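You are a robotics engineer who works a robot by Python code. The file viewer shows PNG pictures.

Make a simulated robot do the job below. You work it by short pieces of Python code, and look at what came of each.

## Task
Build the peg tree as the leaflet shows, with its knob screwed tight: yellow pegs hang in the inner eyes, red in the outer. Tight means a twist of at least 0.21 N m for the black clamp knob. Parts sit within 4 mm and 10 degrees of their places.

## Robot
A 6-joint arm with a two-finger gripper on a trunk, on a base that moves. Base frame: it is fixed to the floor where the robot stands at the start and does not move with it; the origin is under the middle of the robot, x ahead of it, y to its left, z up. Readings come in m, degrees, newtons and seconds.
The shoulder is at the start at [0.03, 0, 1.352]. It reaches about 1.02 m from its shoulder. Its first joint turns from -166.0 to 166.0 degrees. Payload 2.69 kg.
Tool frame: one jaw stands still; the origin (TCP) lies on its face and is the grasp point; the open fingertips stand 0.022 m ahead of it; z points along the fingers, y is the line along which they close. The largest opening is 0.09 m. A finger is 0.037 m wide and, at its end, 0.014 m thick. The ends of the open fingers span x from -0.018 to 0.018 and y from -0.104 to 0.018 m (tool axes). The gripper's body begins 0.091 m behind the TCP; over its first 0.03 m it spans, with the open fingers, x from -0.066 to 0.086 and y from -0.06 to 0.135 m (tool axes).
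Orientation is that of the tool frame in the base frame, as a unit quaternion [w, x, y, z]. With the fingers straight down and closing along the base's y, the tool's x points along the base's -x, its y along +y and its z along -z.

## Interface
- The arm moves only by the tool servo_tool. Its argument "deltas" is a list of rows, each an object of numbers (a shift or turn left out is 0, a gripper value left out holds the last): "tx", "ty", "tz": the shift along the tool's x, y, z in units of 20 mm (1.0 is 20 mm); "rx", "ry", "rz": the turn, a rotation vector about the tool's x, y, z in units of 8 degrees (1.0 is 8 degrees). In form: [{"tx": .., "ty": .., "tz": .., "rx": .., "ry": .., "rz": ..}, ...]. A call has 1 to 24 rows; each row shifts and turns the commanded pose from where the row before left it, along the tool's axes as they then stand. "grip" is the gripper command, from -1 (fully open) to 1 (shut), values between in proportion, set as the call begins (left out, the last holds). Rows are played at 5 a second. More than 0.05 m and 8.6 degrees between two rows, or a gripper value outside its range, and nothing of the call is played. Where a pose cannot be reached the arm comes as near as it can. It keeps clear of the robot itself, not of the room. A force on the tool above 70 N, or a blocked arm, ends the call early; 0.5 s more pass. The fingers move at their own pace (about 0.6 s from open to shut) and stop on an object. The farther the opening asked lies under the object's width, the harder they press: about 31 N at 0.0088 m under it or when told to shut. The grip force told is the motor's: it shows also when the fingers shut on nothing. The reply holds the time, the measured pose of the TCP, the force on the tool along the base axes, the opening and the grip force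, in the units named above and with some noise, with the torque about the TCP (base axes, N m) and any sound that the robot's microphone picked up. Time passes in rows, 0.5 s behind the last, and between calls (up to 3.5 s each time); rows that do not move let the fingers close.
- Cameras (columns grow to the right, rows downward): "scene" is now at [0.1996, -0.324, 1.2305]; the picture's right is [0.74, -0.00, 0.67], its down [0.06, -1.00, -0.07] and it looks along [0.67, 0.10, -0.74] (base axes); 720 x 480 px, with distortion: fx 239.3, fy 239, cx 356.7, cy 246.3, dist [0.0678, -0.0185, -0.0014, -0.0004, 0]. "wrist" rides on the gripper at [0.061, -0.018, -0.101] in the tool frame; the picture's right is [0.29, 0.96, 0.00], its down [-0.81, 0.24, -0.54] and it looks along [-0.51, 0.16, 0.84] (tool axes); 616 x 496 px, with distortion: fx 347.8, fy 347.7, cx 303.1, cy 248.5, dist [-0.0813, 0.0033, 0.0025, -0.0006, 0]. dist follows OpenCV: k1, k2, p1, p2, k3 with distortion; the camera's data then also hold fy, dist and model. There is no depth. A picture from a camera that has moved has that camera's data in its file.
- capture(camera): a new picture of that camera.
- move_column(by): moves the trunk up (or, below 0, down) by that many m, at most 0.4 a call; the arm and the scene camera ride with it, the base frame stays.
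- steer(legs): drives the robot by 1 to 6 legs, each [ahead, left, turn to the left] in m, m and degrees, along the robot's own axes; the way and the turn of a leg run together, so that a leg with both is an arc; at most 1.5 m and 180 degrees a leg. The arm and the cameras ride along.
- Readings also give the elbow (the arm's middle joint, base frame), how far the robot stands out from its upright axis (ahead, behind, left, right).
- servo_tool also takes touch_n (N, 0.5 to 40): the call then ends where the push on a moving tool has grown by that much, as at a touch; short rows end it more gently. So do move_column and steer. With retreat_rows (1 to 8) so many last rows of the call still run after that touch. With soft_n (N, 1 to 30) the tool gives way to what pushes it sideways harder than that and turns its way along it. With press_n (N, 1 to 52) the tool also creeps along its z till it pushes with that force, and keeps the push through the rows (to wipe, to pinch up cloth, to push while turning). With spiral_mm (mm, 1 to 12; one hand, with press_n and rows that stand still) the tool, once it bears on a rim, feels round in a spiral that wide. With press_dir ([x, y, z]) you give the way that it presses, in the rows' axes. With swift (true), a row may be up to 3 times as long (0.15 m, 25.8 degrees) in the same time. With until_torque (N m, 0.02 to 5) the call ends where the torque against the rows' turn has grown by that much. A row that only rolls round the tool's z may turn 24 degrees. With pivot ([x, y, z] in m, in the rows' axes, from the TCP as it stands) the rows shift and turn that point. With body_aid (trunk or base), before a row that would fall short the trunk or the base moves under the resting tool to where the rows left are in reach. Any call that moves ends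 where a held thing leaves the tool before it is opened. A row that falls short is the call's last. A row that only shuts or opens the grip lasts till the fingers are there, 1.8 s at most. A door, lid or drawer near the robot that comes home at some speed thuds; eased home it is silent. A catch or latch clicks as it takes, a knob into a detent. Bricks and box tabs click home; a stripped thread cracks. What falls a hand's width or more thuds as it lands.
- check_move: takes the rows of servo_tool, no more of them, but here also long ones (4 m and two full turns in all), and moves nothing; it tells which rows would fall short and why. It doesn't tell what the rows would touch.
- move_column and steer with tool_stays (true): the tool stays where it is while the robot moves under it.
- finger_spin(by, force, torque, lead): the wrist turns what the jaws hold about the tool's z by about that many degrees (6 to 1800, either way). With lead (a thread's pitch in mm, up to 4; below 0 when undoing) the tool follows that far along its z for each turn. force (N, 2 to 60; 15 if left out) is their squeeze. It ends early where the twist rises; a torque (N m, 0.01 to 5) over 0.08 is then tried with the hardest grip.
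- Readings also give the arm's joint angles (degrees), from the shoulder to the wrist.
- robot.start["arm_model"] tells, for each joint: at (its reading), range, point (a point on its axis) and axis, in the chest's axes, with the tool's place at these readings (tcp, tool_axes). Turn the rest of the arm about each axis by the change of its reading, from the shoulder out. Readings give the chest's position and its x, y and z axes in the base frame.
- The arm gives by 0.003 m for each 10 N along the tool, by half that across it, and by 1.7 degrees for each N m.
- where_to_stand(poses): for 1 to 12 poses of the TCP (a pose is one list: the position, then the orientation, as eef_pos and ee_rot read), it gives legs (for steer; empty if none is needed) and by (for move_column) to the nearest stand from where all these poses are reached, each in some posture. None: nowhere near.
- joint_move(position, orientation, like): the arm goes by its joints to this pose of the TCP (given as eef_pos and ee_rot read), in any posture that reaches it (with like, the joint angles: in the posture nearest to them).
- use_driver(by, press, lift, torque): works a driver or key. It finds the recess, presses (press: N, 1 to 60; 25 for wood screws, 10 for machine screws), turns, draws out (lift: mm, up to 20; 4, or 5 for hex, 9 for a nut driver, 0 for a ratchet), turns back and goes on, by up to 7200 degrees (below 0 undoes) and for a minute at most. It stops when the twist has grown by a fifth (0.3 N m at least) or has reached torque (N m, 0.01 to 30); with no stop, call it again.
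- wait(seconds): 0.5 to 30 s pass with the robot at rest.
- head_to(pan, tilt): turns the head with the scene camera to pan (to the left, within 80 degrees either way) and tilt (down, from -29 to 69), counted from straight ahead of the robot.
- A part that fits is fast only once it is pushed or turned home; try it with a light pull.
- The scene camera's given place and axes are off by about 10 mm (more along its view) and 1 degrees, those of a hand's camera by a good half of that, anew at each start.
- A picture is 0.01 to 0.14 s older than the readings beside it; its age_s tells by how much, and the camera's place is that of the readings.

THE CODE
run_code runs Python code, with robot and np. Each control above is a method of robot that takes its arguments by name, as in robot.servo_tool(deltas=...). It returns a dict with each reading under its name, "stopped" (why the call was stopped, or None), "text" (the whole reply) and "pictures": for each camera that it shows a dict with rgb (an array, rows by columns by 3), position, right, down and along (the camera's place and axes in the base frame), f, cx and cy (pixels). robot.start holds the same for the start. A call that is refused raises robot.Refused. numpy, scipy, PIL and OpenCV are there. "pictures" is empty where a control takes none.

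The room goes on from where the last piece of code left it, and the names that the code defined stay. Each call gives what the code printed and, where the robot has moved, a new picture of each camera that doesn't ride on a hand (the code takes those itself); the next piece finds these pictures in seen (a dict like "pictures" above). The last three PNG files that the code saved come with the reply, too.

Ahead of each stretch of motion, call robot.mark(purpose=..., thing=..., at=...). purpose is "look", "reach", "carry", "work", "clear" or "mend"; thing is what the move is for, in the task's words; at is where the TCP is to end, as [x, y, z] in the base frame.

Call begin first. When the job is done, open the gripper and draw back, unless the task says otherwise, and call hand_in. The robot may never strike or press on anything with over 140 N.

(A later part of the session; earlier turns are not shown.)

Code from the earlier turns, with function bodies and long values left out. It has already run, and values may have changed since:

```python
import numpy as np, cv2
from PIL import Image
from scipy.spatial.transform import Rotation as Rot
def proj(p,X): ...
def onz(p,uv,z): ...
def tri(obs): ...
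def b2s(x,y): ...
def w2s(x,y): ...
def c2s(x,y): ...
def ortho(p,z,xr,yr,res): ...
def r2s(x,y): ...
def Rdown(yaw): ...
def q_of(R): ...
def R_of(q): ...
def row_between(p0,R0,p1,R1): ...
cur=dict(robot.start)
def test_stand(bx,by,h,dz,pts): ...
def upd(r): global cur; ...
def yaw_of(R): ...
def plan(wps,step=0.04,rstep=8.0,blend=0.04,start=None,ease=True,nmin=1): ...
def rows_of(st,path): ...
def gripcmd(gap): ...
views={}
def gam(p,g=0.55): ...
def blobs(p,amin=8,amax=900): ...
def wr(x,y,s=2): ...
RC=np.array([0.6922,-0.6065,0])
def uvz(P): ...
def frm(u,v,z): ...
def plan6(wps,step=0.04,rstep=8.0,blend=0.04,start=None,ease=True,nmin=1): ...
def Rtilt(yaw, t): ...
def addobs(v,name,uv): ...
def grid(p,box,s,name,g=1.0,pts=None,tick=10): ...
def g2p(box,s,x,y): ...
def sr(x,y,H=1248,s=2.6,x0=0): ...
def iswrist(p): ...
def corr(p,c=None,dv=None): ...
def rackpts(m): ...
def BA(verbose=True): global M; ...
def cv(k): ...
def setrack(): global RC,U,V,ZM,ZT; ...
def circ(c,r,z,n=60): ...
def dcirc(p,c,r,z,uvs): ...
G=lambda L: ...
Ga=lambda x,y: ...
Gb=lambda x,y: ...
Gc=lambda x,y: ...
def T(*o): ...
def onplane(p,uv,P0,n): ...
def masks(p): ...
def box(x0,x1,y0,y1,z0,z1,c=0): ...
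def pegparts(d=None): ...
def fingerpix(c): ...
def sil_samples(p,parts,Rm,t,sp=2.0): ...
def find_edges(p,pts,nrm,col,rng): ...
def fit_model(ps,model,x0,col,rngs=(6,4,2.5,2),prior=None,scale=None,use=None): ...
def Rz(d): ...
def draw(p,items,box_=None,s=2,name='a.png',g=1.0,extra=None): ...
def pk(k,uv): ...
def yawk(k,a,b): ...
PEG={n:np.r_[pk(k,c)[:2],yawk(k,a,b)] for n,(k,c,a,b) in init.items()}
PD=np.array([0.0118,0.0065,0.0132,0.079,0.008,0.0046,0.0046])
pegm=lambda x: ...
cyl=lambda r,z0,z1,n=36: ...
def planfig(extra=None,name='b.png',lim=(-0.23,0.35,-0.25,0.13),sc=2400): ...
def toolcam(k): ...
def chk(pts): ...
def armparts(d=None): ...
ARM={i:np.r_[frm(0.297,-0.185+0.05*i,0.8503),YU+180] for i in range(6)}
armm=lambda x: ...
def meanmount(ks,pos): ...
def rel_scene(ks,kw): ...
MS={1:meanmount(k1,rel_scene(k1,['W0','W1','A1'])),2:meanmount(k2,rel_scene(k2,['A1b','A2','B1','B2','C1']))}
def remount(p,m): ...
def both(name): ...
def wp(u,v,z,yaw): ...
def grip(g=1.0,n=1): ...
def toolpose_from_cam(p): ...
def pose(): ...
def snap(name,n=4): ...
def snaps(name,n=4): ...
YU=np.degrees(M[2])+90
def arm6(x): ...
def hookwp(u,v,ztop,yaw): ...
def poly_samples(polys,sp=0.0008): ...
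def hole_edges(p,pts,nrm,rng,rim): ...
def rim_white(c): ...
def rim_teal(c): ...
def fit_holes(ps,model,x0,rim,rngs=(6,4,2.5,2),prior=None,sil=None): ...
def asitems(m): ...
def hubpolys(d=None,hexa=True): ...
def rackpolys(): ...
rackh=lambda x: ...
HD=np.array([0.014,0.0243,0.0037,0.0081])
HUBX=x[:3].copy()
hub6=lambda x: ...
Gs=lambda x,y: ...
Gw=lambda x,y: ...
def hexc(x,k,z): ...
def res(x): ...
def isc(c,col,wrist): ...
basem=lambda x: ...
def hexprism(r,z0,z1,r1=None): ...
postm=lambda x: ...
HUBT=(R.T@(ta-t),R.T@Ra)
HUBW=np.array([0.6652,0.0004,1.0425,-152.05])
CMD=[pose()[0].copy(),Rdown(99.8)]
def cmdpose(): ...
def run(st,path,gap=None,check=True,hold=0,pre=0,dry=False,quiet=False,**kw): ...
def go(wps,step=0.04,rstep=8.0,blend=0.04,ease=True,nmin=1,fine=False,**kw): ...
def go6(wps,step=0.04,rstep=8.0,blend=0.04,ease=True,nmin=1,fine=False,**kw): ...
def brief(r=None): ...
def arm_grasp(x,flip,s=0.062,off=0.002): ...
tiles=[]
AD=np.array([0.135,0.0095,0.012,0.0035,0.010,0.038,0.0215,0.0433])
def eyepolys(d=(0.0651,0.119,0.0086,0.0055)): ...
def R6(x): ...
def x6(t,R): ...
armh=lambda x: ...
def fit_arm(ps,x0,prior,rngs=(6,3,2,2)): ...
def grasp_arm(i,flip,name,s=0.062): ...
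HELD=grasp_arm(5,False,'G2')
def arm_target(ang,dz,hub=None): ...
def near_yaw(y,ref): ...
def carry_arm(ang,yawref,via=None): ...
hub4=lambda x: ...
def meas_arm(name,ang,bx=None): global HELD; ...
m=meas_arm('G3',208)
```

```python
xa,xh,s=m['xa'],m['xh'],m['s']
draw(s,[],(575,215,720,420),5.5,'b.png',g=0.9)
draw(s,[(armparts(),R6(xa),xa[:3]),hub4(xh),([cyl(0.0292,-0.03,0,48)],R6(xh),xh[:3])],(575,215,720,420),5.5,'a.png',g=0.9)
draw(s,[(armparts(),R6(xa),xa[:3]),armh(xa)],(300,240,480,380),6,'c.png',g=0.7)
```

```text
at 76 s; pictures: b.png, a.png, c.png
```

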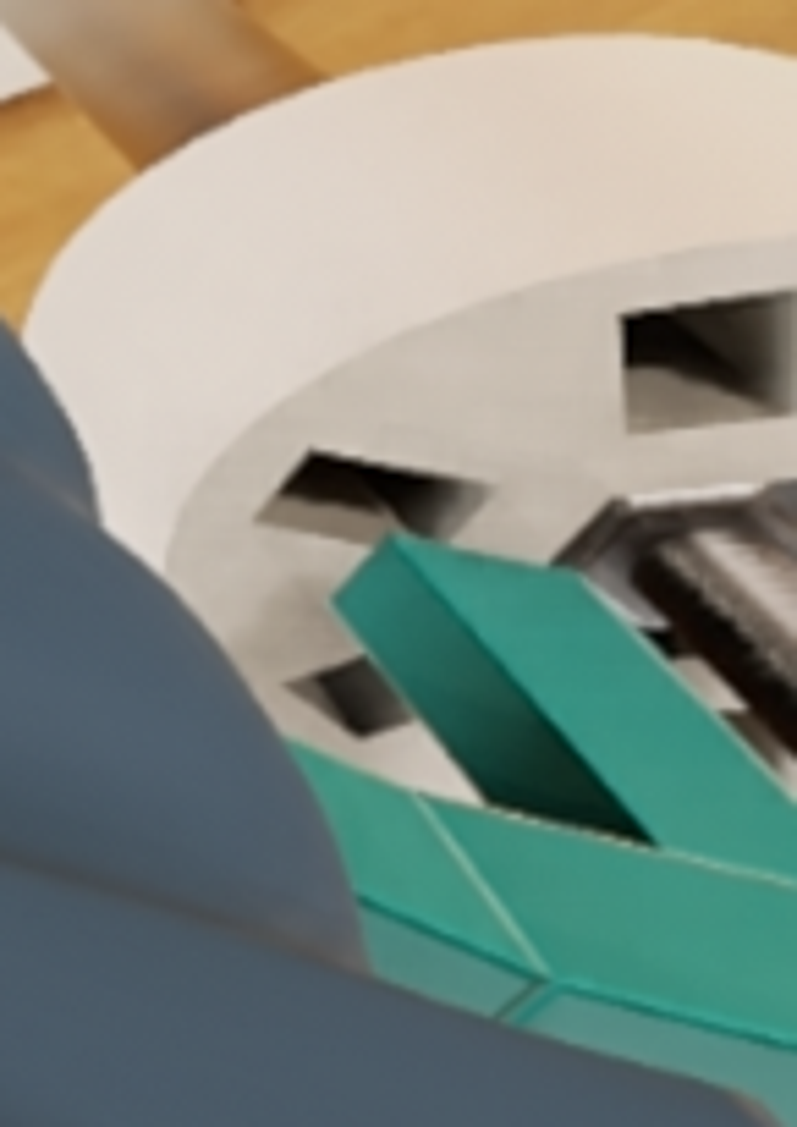

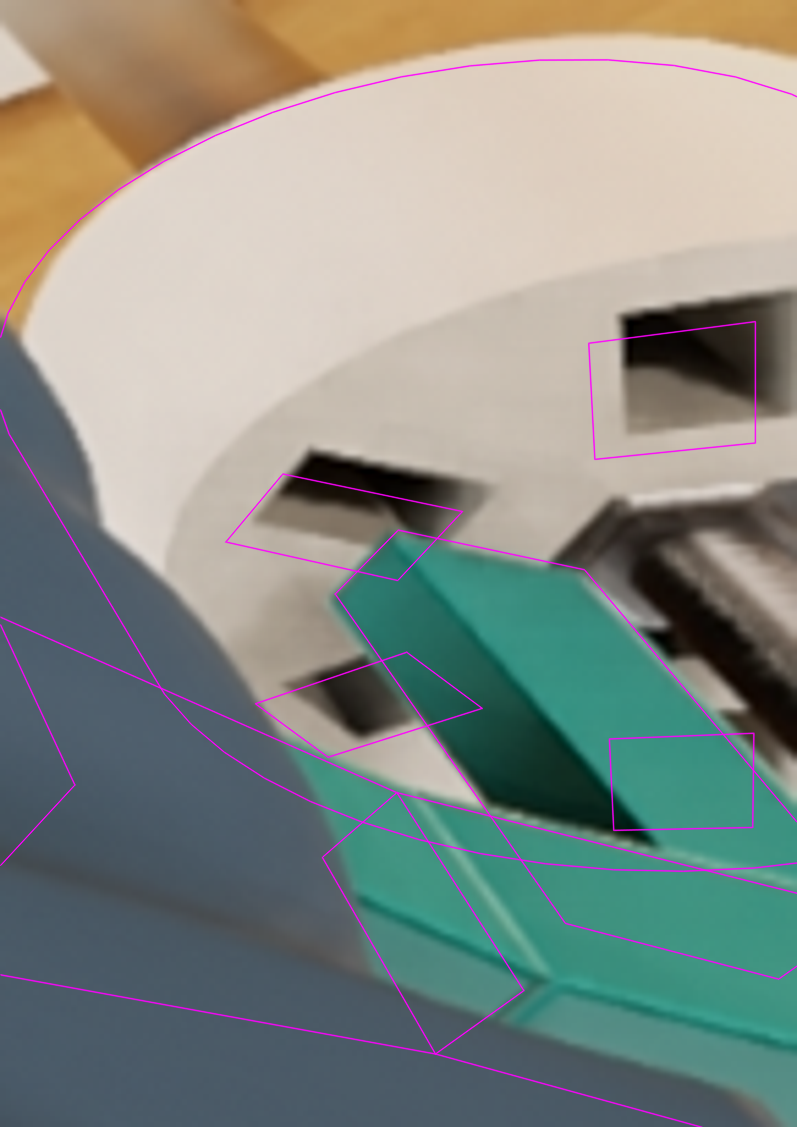

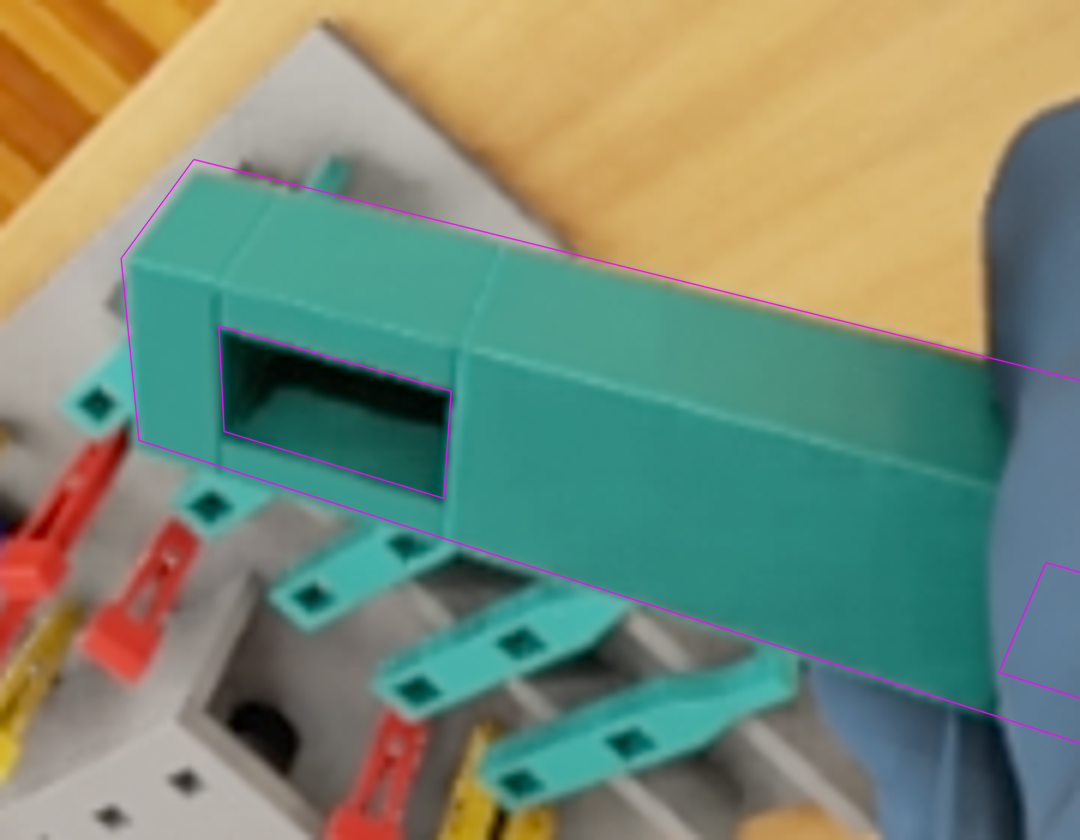

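```python
from scipy.sparse import lil_matrix
def proj(p,X):
    X=np.atleast_2d(np.asarray(X,float)); Y=(X-p['position'])@np.stack([p['right'],p['down'],p['along']],1)
    z=np.maximum(Y[:,2],1e-3); x=Y[:,0]/z; y=Y[:,1]/z; k1,k2,p1,p2,k3=p['dist']; r2=np.minimum(x*x+y*y,4.0); f=1+k1*r2+k2*r2*r2
    return np.c_[p['f']*(x*f+2*p1*x*y+p2*(r2+2*x*x))+p['cx'],p['fy']*(y*f+p1*(r2+2*y*y)+2*p2*x*y)+p['cy']]
PIV=np.array([0,0.115,-0.16])
q=corr(dict(views['sG3'],position=MS[2][0],right=MS[2][1][:,0],down=MS[2][1][:,1],along=MS[2][1][:,2])); SM=[q['position'].copy(),np.stack([q['right'],q['down'],q['along']],1)]
def scam(stop,dm=np.zeros(6),play=np.zeros(2)):
    v=views[stop]; p0=SM[0]+dm[:3]; R0=Rot.from_rotvec(np.radians(dm[3:])).as_matrix()@SM[1]
    Rp=Rot.from_rotvec(np.radians(play[0])*np.array([0,1.,0])+np.radians(play[1])*R0[:,0]).as_matrix()
    p1=PIV+Rp@(p0-PIV); R1=v['R']@Rp@R0
    q=dict(views['s'+stop]); q['position']=v['tcp']+v['R']@p1; q['right'],q['down'],q['along']=R1[:,0],R1[:,1],R1[:,2]; return q
DIM=dict(arm=np.r_[AD,0.0651,0.119,0.0086,0.0055],hub=np.r_[HD,0.0292,0.03],peg=PD.copy(),rack=np.array([0.0551,0.06,0.0085,0.0054]),wash=np.array([0.0288,0.008,0.004]),knob=np.array([0.016,0.018,0.002]))
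def geom(kind,d,opt=''):
    if kind=='arm': return armparts(d[:8]),eyepolys(d[8:]),'t',rim_teal
    if kind=='hub': return [cyl(d[4],-d[5],0,40)],hubpolys(d[:4],hexa='x' in opt),'w',rim_white
    if kind=='peg': return pegparts(d),[],opt[0],None
    if kind=='wash': return [cyl(d[0],-d[1],0,40)],[],'b',None
    if kind=='rack': return [],[np.array([[u+a*d[2],v+b*d[3],0] for a,b in [(-1,-1),(1,-1),(1,1),(-1,1)]]) for u in (np.arange(4)-1.5)*d[0] for v in (np.arange(3)-1)*d[1]],None,rim_white
def collect(p,kind,d,opt,x,rng):
    parts,polys,col,rim=geom(kind,d,opt); Rm=R6(x); t=x[:3]; A=np.vstack(list(parts)+list(polys)); X=A@Rm.T+t; out=[]
    if ((X-p['position'])@p['along']).max()<0.02: return None
    zok=((X-p['position'])@p['along'])>0.35*np.linalg.norm(X-p['position'],axis=1)
    o0=sum(len(q) for q in parts)
    if parts and 'n' not in opt and zok[:o0].all():
        S=sil_samples(p,parts,Rm,t,2.5)
        if S:
            offs=np.r_[0,np.cumsum([len(q) for q in parts])]
            ia=np.array([offs[s[0]]+s[1] for s in S]); ib=np.array([offs[s[0]]+s[2] for s in S]); f=np.array([s[3] for s in S])[:,None]
            Pm=X[ia]*(1-f)+X[ib]*f; uv=proj(p,Pm); dd=proj(p,Pm+(X[ib]-X[ia])*0.01)-uv; n=np.c_[dd[:,1],-dd[:,0]]; n/=np.linalg.norm(n,axis=1)[:,None]+1e-12; n*=np.sign((n*np.array([s[4] for s in S])).sum(1))[:,None]
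            o=find_edges(p,uv,n,col,rng); g=np.isfinite(o); out.append((ia[g],ib[g],f[g],n[g],uv[g]+n[g]*o[g,None]))
    if polys:
        ia,ib,f,pc=poly_samples(polys,0.001); ia=ia+o0; ib=ib+o0; cen=np.array([P.mean(0) for P in polys])@Rm.T+t
        uv=proj(p,X[ia]*(1-f)+X[ib]*f); dd=proj(p,X[ib])-proj(p,X[ia]); n=np.c_[dd[:,1],-dd[:,0]]; n/=np.linalg.norm(n,axis=1)[:,None]+1e-9
        n*=np.sign(((proj(p,cen)[pc]-uv)*n).sum(1))[:,None]; o=hole_edges(p,np.clip(uv,-2000,2000),n,rng,rim); g=np.isfinite(o)&zok[ia]
        out.append((ia[g],ib[g],f[g],n[g],uv[g]+n[g]*o[g,None]))
    if not out: return None
    r=[np.concatenate(z) for z in zip(*out)]
    return r if len(r[0])>4 else None
PLAY={}
def joint(objs,rngs=(6,4,2.5,2),free_dims=(),free_mount=False,verbose=True,playsd=0.6):
    """objs: list of dict(stop,kind,x,sd,opt,cams)"""
    stops=sorted({o['stop'] for o in objs}); idx={}; x0=[]; sd=[]
    def add(k,v,s): idx[k]=slice(len(x0),len(x0)+len(v)); x0.extend(v); sd.extend(s)
    for i,o in enumerate(objs): add(i,o['x'],o['sd'])
    for st in stops: add(('p',st),PLAY.get(st,PLAY.get('last',np.zeros(2))),[playsd]*2)
    for k in free_dims: add(k,DIM[k],[0.0004]*len(DIM[k]) if k!='rack' else [2e-5,2e-5,4e-4,4e-4])
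    if free_mount: add('m',np.zeros(6),[.002]*3+[0.7]*3)
    x0=np.array(x0,float); sd=np.array(sd); x=x0.copy(); WC={st:corr(views[st]) for st in stops}
    dim=lambda x,k:x[idx[k]] if k in idx else DIM[k]
    def cams(x): return {(st,c):(WC[st] if c=='w' else scam(st,x[idx['m']] if free_mount else np.zeros(6),x[idx[('p',st)]])) for st in stops for c in 'ws'}
    for rng in rngs:
        C=cams(x); obs=[]
        for i,o in enumerate(objs):
            for c in o.get('cams','ws'):
                r=collect(C[o['stop'],c],o['kind'],dim(x,o['kind']),o.get('opt',''),x[idx[i]],rng*(1.3 if c=='s' and rng>3 else 1))
                if r is not None: obs.append((i,c,r))
        def blocks(z):
            x=x0+z*sd; C=cams(x); G={}; out=[]
            for i,c,(ia,ib,f,n,q) in obs:
                o=objs[i]; key=(o['kind'],o.get('opt',''))
                if key not in G: g=geom(o['kind'],dim(x,o['kind']),o.get('opt','')); G[key]=np.vstack(list(g[0])+list(g[1]))
                A=G[key]; xx=x[idx[i]]; out.append(((proj(C[o['stop'],c],(A[ia]*(1-f)+A[ib]*f)@R6(xx).T+xx[:3])-q)*n).sum(1))
            return out
        N=sum(len(o[2][0]) for o in obs); Sp=lil_matrix((N+len(x),len(x)),dtype=int); k=0
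        for i,c,r in obs:
            n=len(r[0]); o=objs[i]
            for key in [i,o['kind']]+([('p',o['stop']),'m'] if c=='s' else []):
                if key in idx: Sp[k:k+n,idx[key]]=1
            k+=n
        Sp[np.arange(N,N+len(x)),np.arange(len(x))]=1
        from scipy.optimize._numdiff import approx_derivative,group_columns
        Sp=Sp.tocsr(); grp=group_columns(Sp); z=(x-x0)/sd; fs=max(0.6,rng/4)
        F=lambda z:np.concatenate(blocks(z)+[z*1.2])
        for it in range(3):
            r=F(z); J=approx_derivative(F,z,method='2-point',abs_step=1e-3,f0=r,sparsity=(Sp,grp)).toarray(); dz=np.zeros(len(z))
            for j in range(4):
                rr=r+J@dz; wt=np.r_[1/(1+(rr[:N]/fs)**2),np.ones(len(z))]; Hh=J.T@(J*wt[:,None]); dz=-np.linalg.solve(Hh,J.T@(wt*r))
            z=z+dz
        x=x0+z*sd
    B=blocks(z); cov=np.linalg.inv(Hh)*1.2**2*np.outer(sd,sd)
    for i,o in enumerate(objs):
        o['fit']=x[idx[i]].copy(); o['q']=[(c,len(b),round(float(np.median(np.abs(b))*1.48),2)) for (j,c,_),b in zip(obs,B) if j==i]
        if verbose: print(o['stop'],o['kind'],o.get('name',''),o['fit'],o['q'])
    for st in stops: PLAY[st]=x[idx[('p',st)]].copy()
    if verbose: print('play',{st:PLAY[st].round(2).tolist() for st in stops})
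    return x,idx,cov
def O(stop,kind,x,sd,**k): return dict(stop=stop,kind=kind,x=np.array(x,float),sd=np.array(sd,float),**k)
LOOSE=[.003,.003,.003,2,1.5,1.5]; FLAT=[.003,.003,.003,2,0.3,0.3]
objs=[O('G3','arm',xa,LOOSE),O('G3','hub',xh,FLAT)]
x,idx,cov=joint(objs,rngs=(8,6,4,2.5,2))
def show(objs,stop,c,bx,s,name,g=1.0):
    p=corr(views[stop]) if c=='w' else scam(stop,play=PLAY[stop]); its=[]
    for o in objs:
        if o['stop']==stop: gm=geom(o['kind'],DIM[o['kind']],o.get('opt','')); its.append((list(gm[0])+list(gm[1]),R6(o['fit']),o['fit'][:3]))
    return draw(p,its,bx,s,name,g)
show(objs,'G3','s',(575,215,720,420),5.5,'a.png'); show(objs,'G3','w',(130,180,340,380),5,'b.png')
```

```text
G3 arm  [   0.6545   -0.0049    1.086  -152.167    -0.51     -0.6904] [('w', 389, 0.38), ('s', 243, 0.46)]
G3 hub  [   0.6662    0.0019    1.0394 -152.0031   -0.1754   -0.3687] [('w', 140, 0.43), ('s', 168, 0.9)]
play {'G3': [0.0, 0.08]}
at 76 s; pictures: a.png, b.png
```

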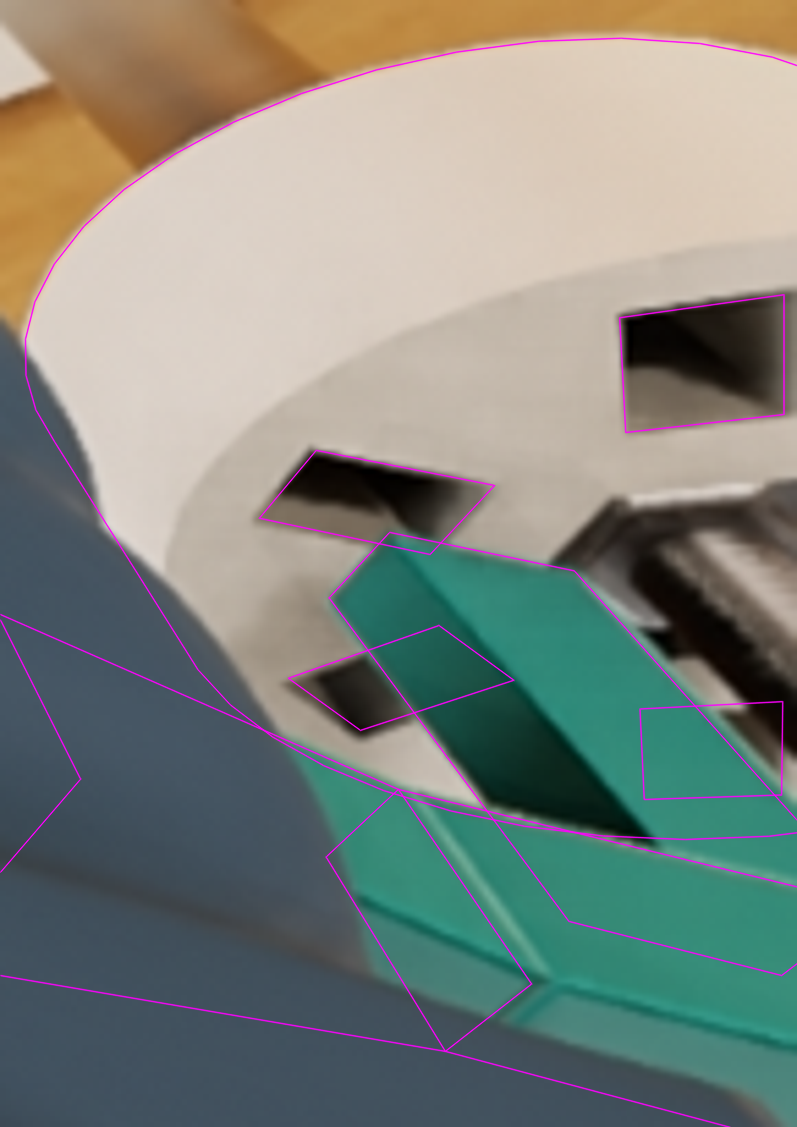

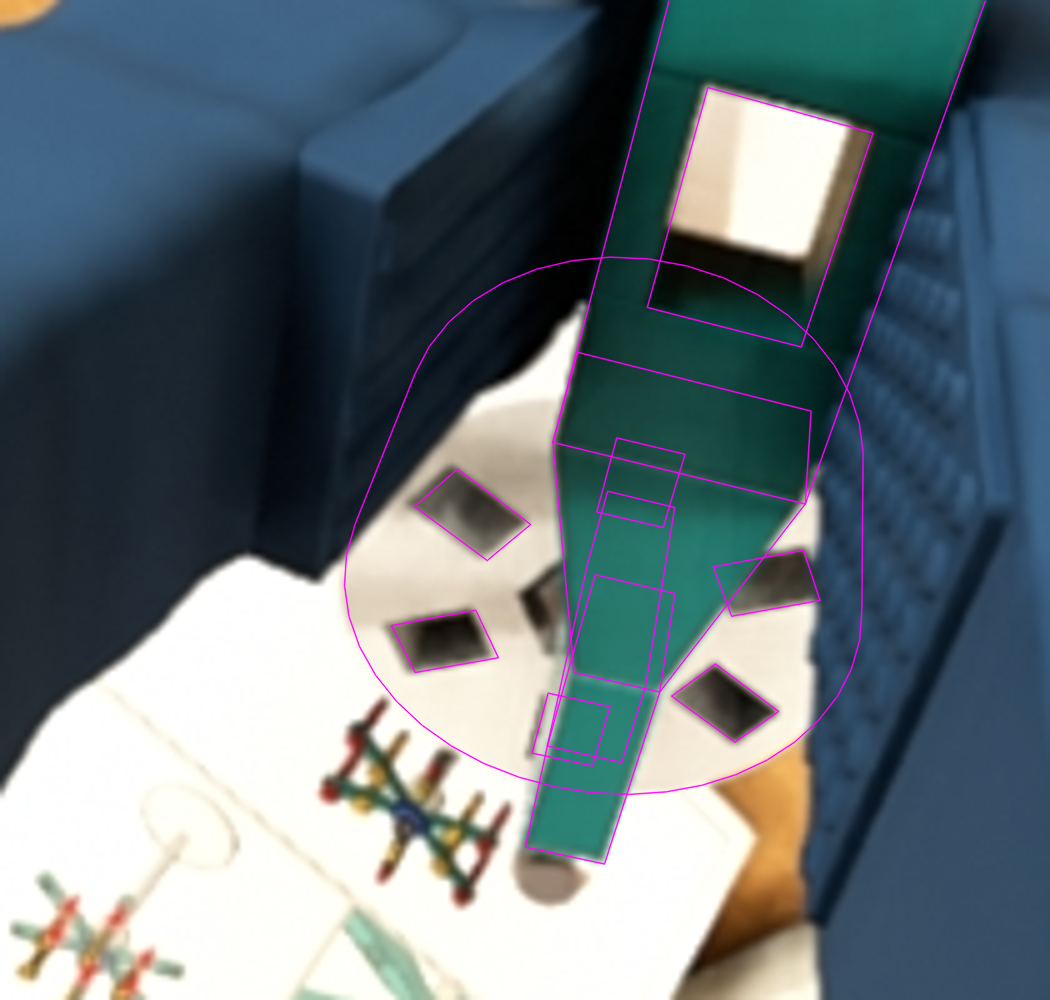

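```python
def inT(stop,H): v=views[stop]; return x6(v['tcp']+v['R']@H[0],v['R']@H[1])
rack0=np.r_[RC[:2],ZT,YU,0,0]
def peg0(n): return np.r_[PEG[n][:2],ZM+PD[3],PEG[n][2],0,0]
G3a,G3h=objs[0]['fit'],objs[1]['fit']
al=[O('G3','arm',G3a,LOOSE),O('G3','hub',G3h,FLAT),O('G2','arm',inT('G2',HELD),LOOSE),O('G2','arm',np.r_[ARM[4],0,0],FLAT)]
for st,ii in [('G1',[3,4,5]),('C1',[0,1])]:
    for i in ii: al.append(O(st,'arm',np.r_[ARM[i],0,0],FLAT,name=i))
al+=[O('E1','hub',np.r_[HUBX[:2],0.833,HUBX[2],0,0],FLAT,opt='x'),O('E2','hub',inT('E2',HUBT),LOOSE,opt='x'),O('F1','hub',inT('F1',HUBT),LOOSE,opt='x')]
for st in ['A1b','A2','B1','G1','E1']: al.append(O(st,'rack',rack0,FLAT))
for st,ns in [('A1b',['R3','R4','Y1']),('B1',['R4','R5']),('C1',['R1','R2']),('D5',['R1','R2'])]:
    for n in ns: al.append(O(st,'peg',peg0(n),FLAT,opt=n[0].lower(),name=n))
import time; t0=time.time()
x,idx,cov=joint(al,rngs=(7,4,2.5,2),free_dims=('arm','hub','peg','rack'),free_mount=True)
for k in ('arm','hub','peg','rack','m'): print(k,x[idx[k]]*(1000 if k!='m' else np.r_[1000,1000,1000,1,1,1]),np.sqrt(np.diag(cov))[idx[k]]*1000)
print(time.time()-t0)
```

```text
G3 arm  [   0.6545   -0.005     1.0859 -152.2229   -0.5615   -0.0759] [('w', 389, 0.24), ('s', 238, 0.31)]
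G3 hub  [   0.6663    0.0015    1.0396 -151.9095   -0.2007   -0.432 ] [('w', 142, 0.23), ('s', 168, 0.32)]
G2 arm  [   0.8018   -0.3239    0.8521 -100.712    -0.2545    0.414 ] [('w', 379, 0.31), ('s', 256, 0.23)]
G2 arm  [  0.7552  -0.3158   0.8519 259.8141  -0.0774   0.1052] [('w', 302, 0.2), ('s', 461, 0.2)]
G1 arm 3 [  0.7041  -0.3058   0.853  259.688    0.1368  -0.2582] [('w', 313, 0.21), ('s', 265, 0.38)]
G1 arm 4 [  0.753   -0.3147   0.8527 259.7767  -0.0231  -0.0107] [('w', 267, 0.22), ('s', 408, 0.17)]
G1 arm 5 [  0.8021  -0.3235   0.8525 259.7691  -0.0789  -0.0014] [('w', 366, 0.19), ('s', 262, 0.16)]
C1 arm 0 [  0.5581  -0.2798   0.852  259.6439  -0.061   -0.0729] [('w', 305, 0.25), ('s', 246, 0.2)]
C1 arm 1 [  0.6071  -0.2885   0.852  259.7584  -0.017   -0.0078] [('w', 81, 0.2), ('s', 132, 0.21)]
E1 hub  [   0.685    -0.7618    0.8309 -172.064    -0.1416   -0.1021] [('w', 379, 0.27), ('s', 119, 0.17)]
E2 hub  [   0.6835   -0.7593    0.8304 -172.0321   -0.4785    0.2411] [('w', 353, 0.19), ('s', 121, 0.18)]
F1 hub  [   0.6496   -0.0701    1.0625 -171.5466    0.1951    0.4927] [('w', 340, 0.15), ('s', 89, 0.16)]
A1b rack  [ 0.6885 -0.6048  0.878  79.7722  0.0795 -0.0491] [('w', 449, 0.16), ('s', 176, 0.25)]
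A2 rack  [ 0.6884 -0.6035  0.8766 79.6992 -0.0225  0.0576] [('w', 103, 0.24), ('s', 617, 0.15)]
B1 rack  [ 0.6875 -0.6035  0.8763 79.7596  0.1062  0.2082] [('w', 624, 0.25), ('s', 446, 0.23)]
G1 rack  [ 0.6855 -0.6045  0.879  79.751   0.1286  0.1256] [('s', 371, 0.17)]
E1 rack  [ 0.6894 -0.6058  0.8779 79.6531  0.0804  0.123 ] [('w', 485, 0.2)]
A1b peg R3 [ 0.5556 -0.5236  0.8871 99.2678  0.0539 -0.132 ] [('w', 47, 0.21), ('s', 69, 0.39)]
A1b peg R4 [ 0.5479 -0.6384  0.8884 76.708   0.0327 -0.0263] [('w', 43, 0.31), ('s', 47, 0.33)]
A1b peg Y1 [ 0.508  -0.5023  0.887  -7.5599 -0.162  -0.0412] [('w', 51, 0.24), ('s', 47, 0.29)]
B1 peg R4 [ 0.5473 -0.6375  0.8871 77.2381  0.1477  0.0069] [('w', 71, 0.47), ('s', 96, 0.46)]
B1 peg R5 [  0.5266  -0.6661   0.8872 -26.5998   0.2347  -0.0944] [('w', 83, 0.29), ('s', 94, 0.17)]
C1 peg R1 [ 0.5478 -0.4521  0.8878 52.3279 -0.0439 -0.0962] [('w', 81, 0.16), ('s', 69, 0.21)]
C1 peg R2 [ 0.5886 -0.457   0.8882  0.2492  0.012  -0.0079] [('w', 97, 0.17), ('s', 49, 0.18)]
D5 peg R1 [ 0.5482 -0.4522  0.888  52.3905 -0.1118 -0.0739] [('w', 126, 0.34), ('s', 113, 0.24)]
D5 peg R2 [ 0.5894 -0.4571  0.8879  0.1301  0.1153  0.0896] [('w', 125, 0.18), ('s', 58, 0.38)]
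play {'A1b': [-0.14, -0.09], 'A2': [-0.24, -0.08], 'B1': [-0.11, 0.05], 'C1': [0.04, 0.09], 'D5': [0.03, 0.08], 'E1': [0.06, 0.02], 'E2': [0.11, 0.06], 'F1': [0.13, 0.02], 'G1': [0.08, 0.07], 'G2': [0.1, 0.13], 'G3': [-0.03, -0.13]}
arm [135.0417   9.4439  11.8256   3.6233   9.9917  38.0628  21.6332  43.3372
  65.1333 119.0657   8.5672   5.5707] [0.2186 0.025  0.0744 0.0401 0.139  0.1873 0.2286 0.18   0.1255 0.192
 0.0264 0.0205]
hub [14.0642 24.7281  3.8193  8.2486 29.4665 30.0766] [0.0586 0.0845 0.0269 0.048  0.0975 0.1747]
peg [11.5513  6.7935 13.2558 78.9829  8.086   4.6941  4.5254] [0.0497 0.0304 0.1956 0.3137 0.0709 0.0502 0.125 ]
rack [55.098  60.0014  8.4308  5.4936] [0.0194 0.0195 0.0358 0.023 ]
m [0.1906 0.5941 0.4481 0.0318 0.0404 0.1596] [  0.3005   0.3495   0.2011 174.5553 179.7177  67.5978]
8.970357179641724
at 76 s; pictures: none, as the robot has not moved
```

```python
for k in ('arm','hub','peg','rack'): DIM[k]=x[idx[k]].copy()
dm=x[idx['m']]; SM[0]=SM[0]+dm[:3]; SM[1]=Rot.from_rotvec(np.radians(dm[3:])).as_matrix()@SM[1]
PD=DIM['peg'].copy(); AD=DIM['arm'][:8].copy()
for o in al:
    if o['kind']=='arm' and o['stop']=='C1' and o['name']==1: pass
def toT(x,stop): v=views[stop]; return v['R'].T@(x[:3]-v['tcp']),v['R'].T@R6(x)
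HELD=toT(al[0]['fit'],'G3'); HUBW=np.array([0.6658,0.0010,1.0403,-152.0])
def rel_arm(xa,xh,ang):
    a=xh[3]+60*np.round((ang-xh[3])/60); Rs=R6(xh)@Rz(a-xh[3]); slot=xh[:3]+Rs@np.array([0.0194,0,0]); tip=xa[:3]+R6(xa)@np.array([0.005,0,-0.038])
    d=Rs.T@(tip-slot); rv=np.degrees(Rot.from_matrix(Rs.T@R6(xa)).as_rotvec())
    print('   tip - slot (radial, side, up) mm',(d*1000).round(2),'roll,pitch,yaw',rv.round(2))
    return dict(xa=xa,xh=xh,d=d,rv=rv,slot=slot,tip=tip,Rs=Rs)
def meas_arm(name,ang,rngs=(7,4,2.5,2),pic=True):
    global HELD
    both(name)
    ob=[O(name,'arm',inT(name,HELD),[.001,.001,.001,1,1,1]),O(name,'hub',np.r_[HUBW,0,0],FLAT)]
    joint(ob,rngs=rngs,verbose=False); PLAY['last']=PLAY[name]
    HELD=toT(ob[0]['fit'],name); print('   held',HELD[0],ob[0]['q'],'hub',ob[1]['fit'],ob[1]['q'])
    m=rel_arm(ob[0]['fit'],ob[1]['fit'],ang)
    if pic:
        im=[]
        for c,p in (('w',corr(views[name])),('s',scam(name,play=PLAY[name]))):
            uv=proj(p,m['slot']+[0,0,0.01])[0]; h,w_=p['rgb'].shape[:2]; x0=int(np.clip(uv[0]-80,0,w_-160)); y0=int(np.clip(uv[1]-80,0,h-160)); im.append(show(ob,name,c,(x0,y0,x0+160,y0+160),4.5,None))
        Image.fromarray(np.hstack(im)).save('a.png')
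    return m
def align_path(m,ups,rot=True):
    """tool poses that put the tip on the slot's axis at the given heights"""
    t,R=pose(); dR=m['Rs']@Rot.from_rotvec(-np.radians(m['rv'])*(1 if rot else 0)).as_matrix()@m['Rs'].T
    return [(m['slot']+m['Rs']@np.array([0,0,h])-dR@(m['tip']-t),dR@CMD[1]) for h in ups]
m=rel_arm(al[0]['fit'],al[1]['fit'],208)
go6(align_path(m,[0.0025]),step=0.004,fine=True,ease=False)
m=meas_arm('G4',208)
```

```text
tip - slot (radial, side, up) mm [-0.62  0.05  8.31] roll,pitch,yaw [ 0.35 -0.36 -0.32]
t76.2 [ 0.595  -0.0254  1.0762] yaw 27.8 lean [0.19 0.25] F [0.7, 0.0, -1.2] T [-0.05, -0.03, 0.0] gap 0.0178 gf 31.1 J1,6,7 [-28.3, 37.3, 0.3]
   vs target [-0.9  1.1 -0.1] cam-cmd [ 0.4  2.2 -0.8] [-0.24 -0.08 -0.44] eef-cmd [0.3 0.9 0.6] rows 2
   held [-0.0611 -0.0087 -0.0038] [('w', 387, 0.24), ('s', 237, 0.34)] hub [   0.6657    0.0027    1.0389 -152.0051   -0.0512   -0.1188] [('w', 155, 0.24), ('s', 133, 0.25)]
   tip - slot (radial, side, up) mm [0.28 0.46 3.37] roll,pitch,yaw [ 0.04 -0.02 -0.12]
at 76 s; pictures: scene, a.png
```

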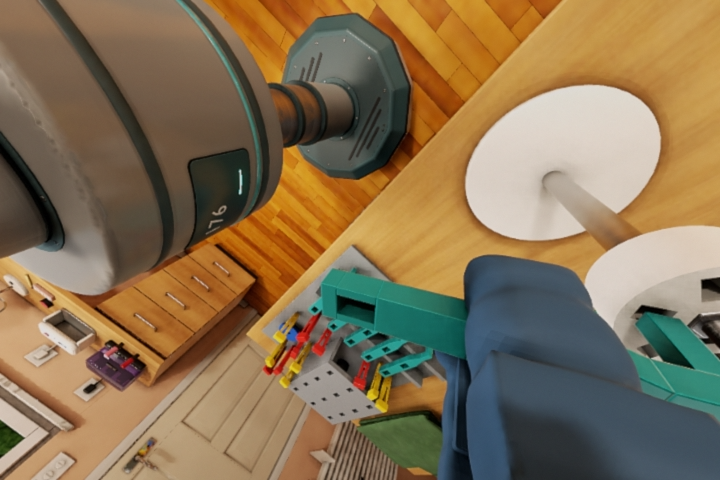

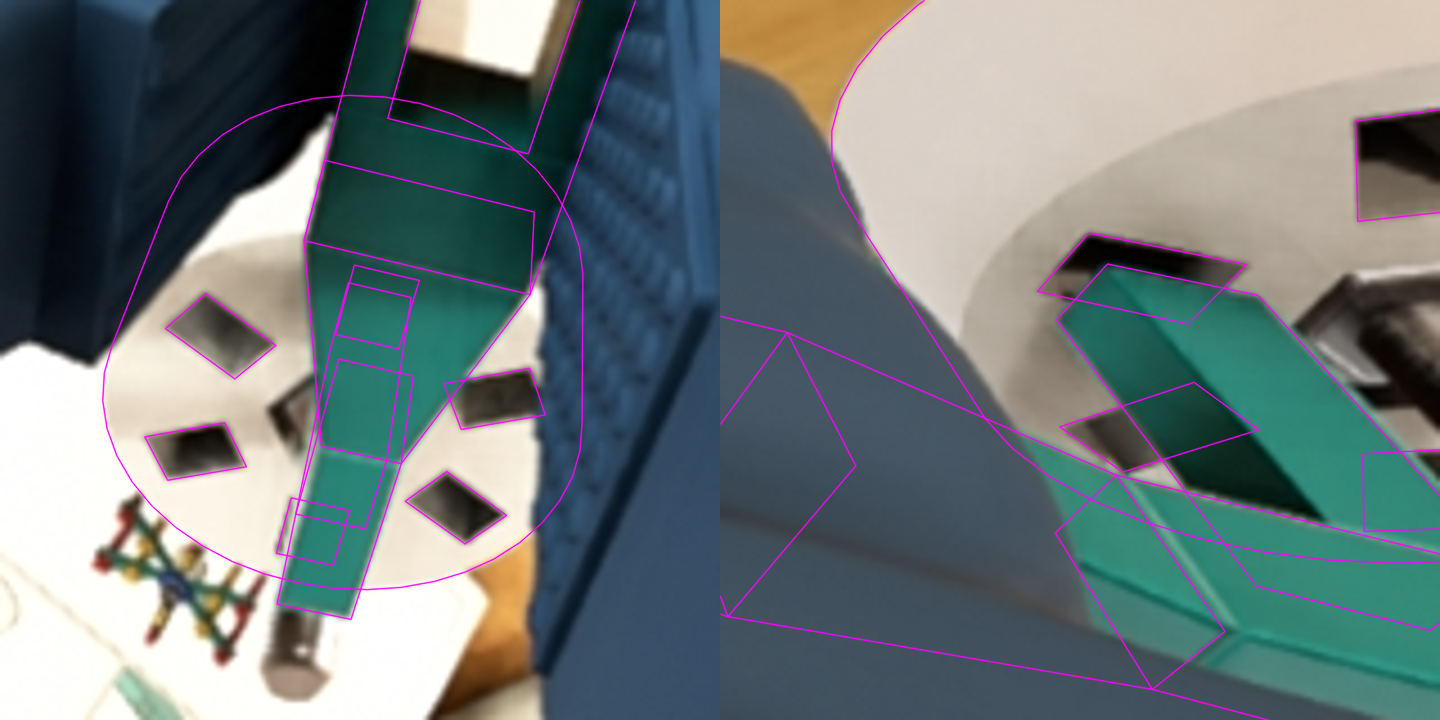

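```python
go6(align_path(m,[0.002,-0.028],rot=False),step=0.003,blend=0.0001,fine=True,ease=False,touch_n=3)
m=meas_arm('G5',208)
```

```text
t77.2 [ 0.5943 -0.0261  1.0747] yaw 27.9 lean [-0.08  0.57] F [-0.8, -0.6, -0.2] T [-0.01, -0.02, 0.0] gap 0.0178 gf 31.4 J1,6,7 [-28.0, 37.0, -0.6]
    ["stopped in row 3: the force on the tool changed by as much as was asked; the commanded pose now lies on the row's line, as far along as the tool got"]
   vs target [-0.6 -1.3 29.8] cam-cmd [-0.4  0.3  0. ] [ 0.11  0.2  -0.28] eef-cmd [ 1.3  0.3 -1.1] rows 11
   held [-0.061  -0.0088 -0.0038] [('w', 392, 0.29), ('s', 242, 0.37)] hub [   0.6657    0.0017    1.0395 -152.0787    0.0279   -0.0451] [('w', 159, 0.29), ('s', 112, 0.2)]
   tip - slot (radial, side, up) mm [ 0.66 -0.84  1.13] roll,pitch,yaw [-1.21  0.04 -0.03]
at 77 s; pictures: scene, a.png
```

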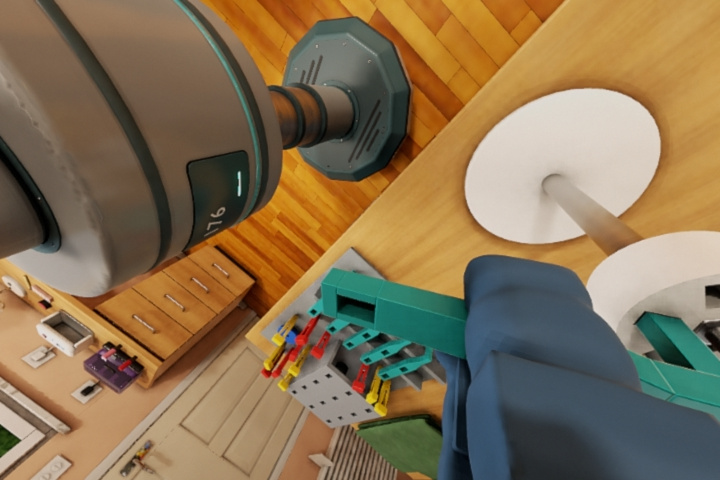

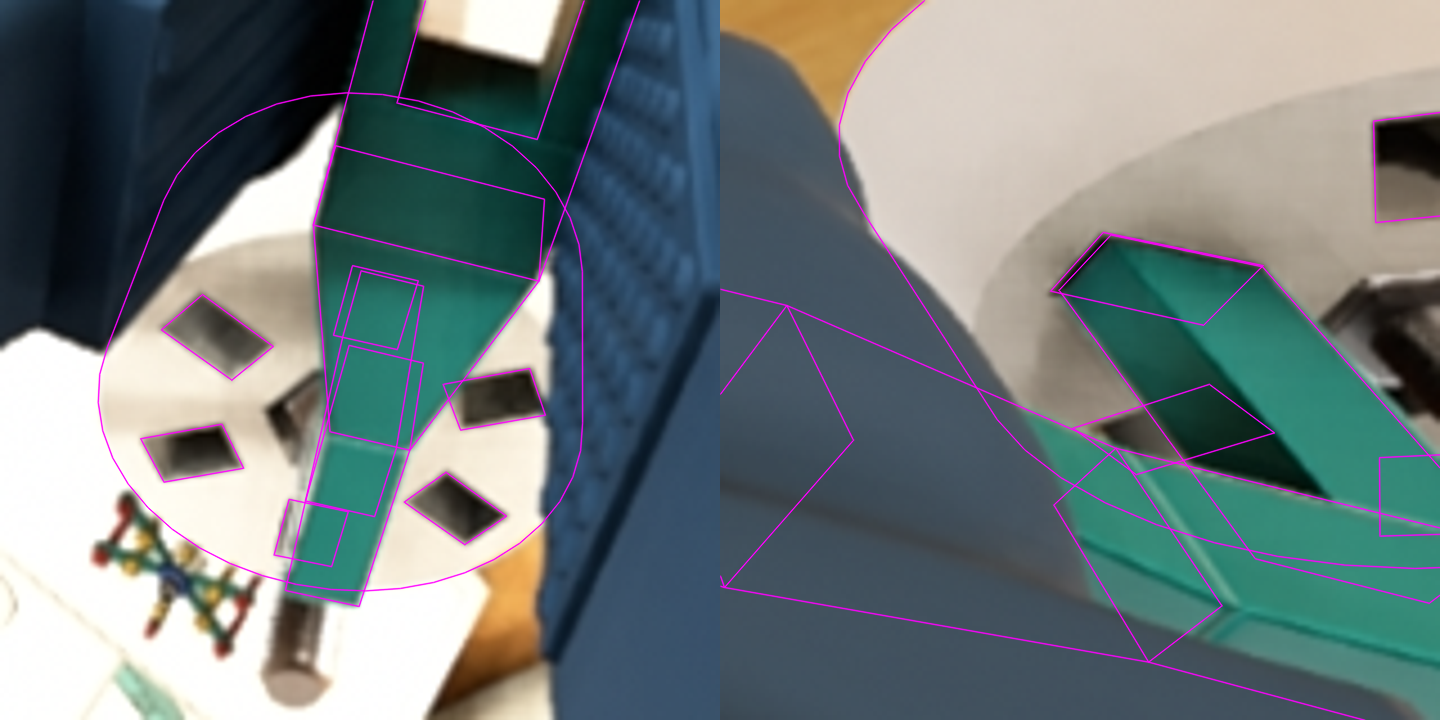

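```python
for name in ['G3','G4','G5']:
    for sdr in (0.05,3):
        ob=[O(name,'arm',inT(name,(HELD[0],np.diag([1.,-1,-1]))),[.001,.001,.001,1,sdr if 0 else 1,sdr]),O(name,'hub',np.r_[HUBW,0,0],FLAT)]
        joint(ob,rngs=(7,4,2.5,2,2),verbose=False); H=toT(ob[0]['fit'],name); print(name,sdr,H[0],np.degrees(H[1][:2,2]),ob[0]['q'],ob[1]['q'],PLAY[name]); mm=rel_arm(ob[0]['fit'],ob[1]['fit'],208)
grid(views['sG5'],(610,280,690,350),14,'a.png')
```

```text
G3 0.05 [-0.0611 -0.0087 -0.0037] [-0.3417  0.0045] [('w', 390, 0.25), ('s', 238, 0.31)] [('w', 142, 0.22), ('s', 166, 0.33)] [-0.0262 -0.132 ]
   tip - slot (radial, side, up) mm [-0.69  0.1   8.27] roll,pitch,yaw [ 0.06 -0.43 -0.23]
G3 3 [-0.061  -0.0087 -0.0037] [-0.355   0.1189] [('w', 389, 0.23), ('s', 239, 0.31)] [('w', 142, 0.21), ('s', 166, 0.34)] [-0.0192 -0.1389]
   tip - slot (radial, side, up) mm [-0.72  0.16  8.23] roll,pitch,yaw [ 0.17 -0.45 -0.22]
G4 0.05 [-0.0611 -0.0087 -0.0038] [-0.3385  0.0024] [('w', 388, 0.25), ('s', 238, 0.34)] [('w', 155, 0.24), ('s', 134, 0.26)] [-0.0346 -0.1329]
   tip - slot (radial, side, up) mm [0.28 0.44 3.39] roll,pitch,yaw [-0.02 -0.   -0.12]
G4 3 [-0.0611 -0.0087 -0.0038] [-0.348   0.0695] [('w', 388, 0.25), ('s', 238, 0.33)] [('w', 155, 0.23), ('s', 134, 0.27)] [-0.0308 -0.1362]
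   tip - slot (radial, side, up) mm [0.27 0.47 3.37] roll,pitch,yaw [ 0.05 -0.02 -0.11]
G5 0.05 [-0.061  -0.0087 -0.0038] [-0.3085 -0.0136] [('w', 389, 0.33), ('s', 239, 0.44)] [('w', 158, 0.2), ('s', 110, 0.19)] [ 0.0001 -0.1789]
   tip - slot (radial, side, up) mm [ 0.36 -0.49  0.71] roll,pitch,yaw [-0.54 -0.17 -0.03]
G5 3 [-0.061  -0.0088 -0.0038] [-0.0931 -0.8128] [('w', 391, 0.29), ('s', 240, 0.34)] [('w', 158, 0.3), ('s', 112, 0.2)] [-0.081  -0.0957]
   tip - slot (radial, side, up) mm [ 0.69 -0.89  1.2 ] roll,pitch,yaw [-1.31  0.08 -0.03]
at 77 s; pictures: a.png
```

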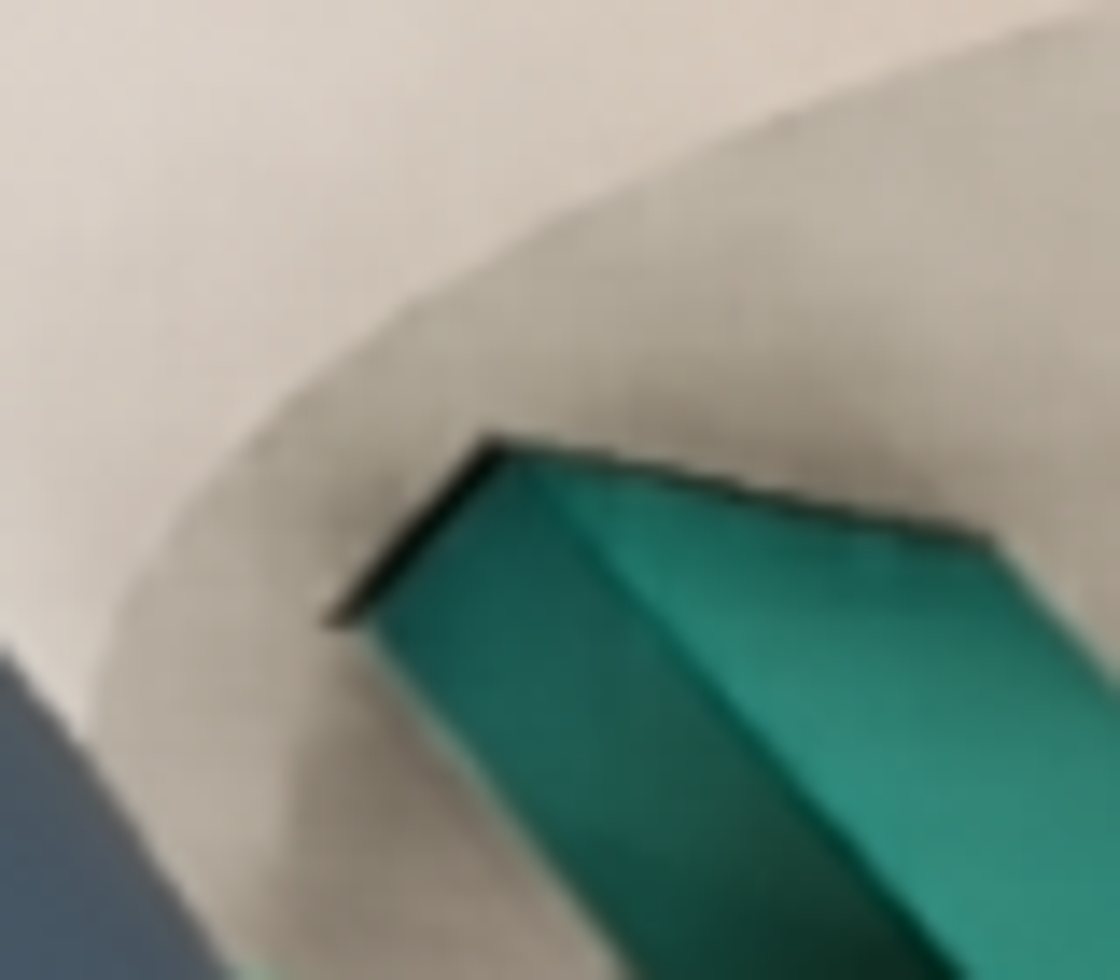

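```python
ROLL0=lambda H:(H[0],H[1]@Rot.from_euler('x',0).as_matrix())
def unroll(H):
    d=H[1][:,0].copy(); y=np.array([-d[1],d[0],0])*-1; y/=np.linalg.norm(y); y=y if y@H[1][:,1]>0 else -y
    return H[0],np.c_[d,y,np.cross(d,y)]
def meas_arm(name,ang,rngs=(7,4,2.5,2),pic=True):
    global HELD
    both(name)
    ob=[O(name,'arm',inT(name,unroll(HELD)),[.001,.001,.001,1,1,0.06]),O(name,'hub',np.r_[HUBW,0,0],FLAT)]
    joint(ob,rngs=rngs,verbose=False); PLAY['last']=PLAY[name]
    HELD=toT(ob[0]['fit'],name); print('   held',HELD[0],np.degrees(HELD[1][:2,2]).round(2),ob[0]['q'],'hub',ob[1]['fit'],ob[1]['q'])
    m=rel_arm(ob[0]['fit'],ob[1]['fit'],ang)
    if pic:
        im=[]
        for c,p in (('w',corr(views[name])),('s',scam(name,play=PLAY[name]))):
            uv=proj(p,m['slot']+[0,0,0.01])[0]; h,w_=p['rgb'].shape[:2]; x0=int(np.clip(uv[0]-80,0,w_-160)); y0=int(np.clip(uv[1]-80,0,h-160)); im.append(show(ob,name,c,(x0,y0,x0+160,y0+160),4.5,None))
        Image.fromarray(np.hstack(im)).save('a.png')
    return m
t,R=pose(); dl=mm['Rs']@np.array([-0.0002,0.00045,0])
go6([(t+dl,CMD[1]),(t+dl-[0,0,0.002],CMD[1]),(t+dl-[0,0,0.029],CMD[1])],step=0.002,blend=0.0001,fine=True,ease=False,touch_n=4)
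m=meas_arm('G6',208)
```

```text
t78.4 [ 0.5955 -0.0271  1.0752] yaw 27.8 lean [-0.17  0.64] F [-0.8, 0.0, 1.0] T [0.04, -0.03, -0.01] gap 0.0178 gf 30.9 J1,6,7 [-27.9, 37.0, -0.8]
    ["stopped in row 3: the force on the tool changed by as much as was asked; the commanded pose now lies on the row's line, as far along as the tool got"]
   vs target [ 0.7 -0.7 29.5] cam-cmd [ 0.9 -0.7  0. ] [ 0.17  0.26 -0.35] eef-cmd [ 1.6  0.4 -1.2] rows 15
   held [-0.0609 -0.0088 -0.0047] [ 0.31 -0.03] [('w', 392, 0.38), ('s', 242, 0.44)] hub [   0.665     0.0013    1.0408 -151.6845   -0.0553   -0.0943] [('w', 155, 0.21), ('s', 126, 0.18)]
   tip - slot (radial, side, up) mm [-0.81  0.88  1.06] roll,pitch,yaw [-0.59  0.52 -0.52]
at 78 s; pictures: scene, a.png
```

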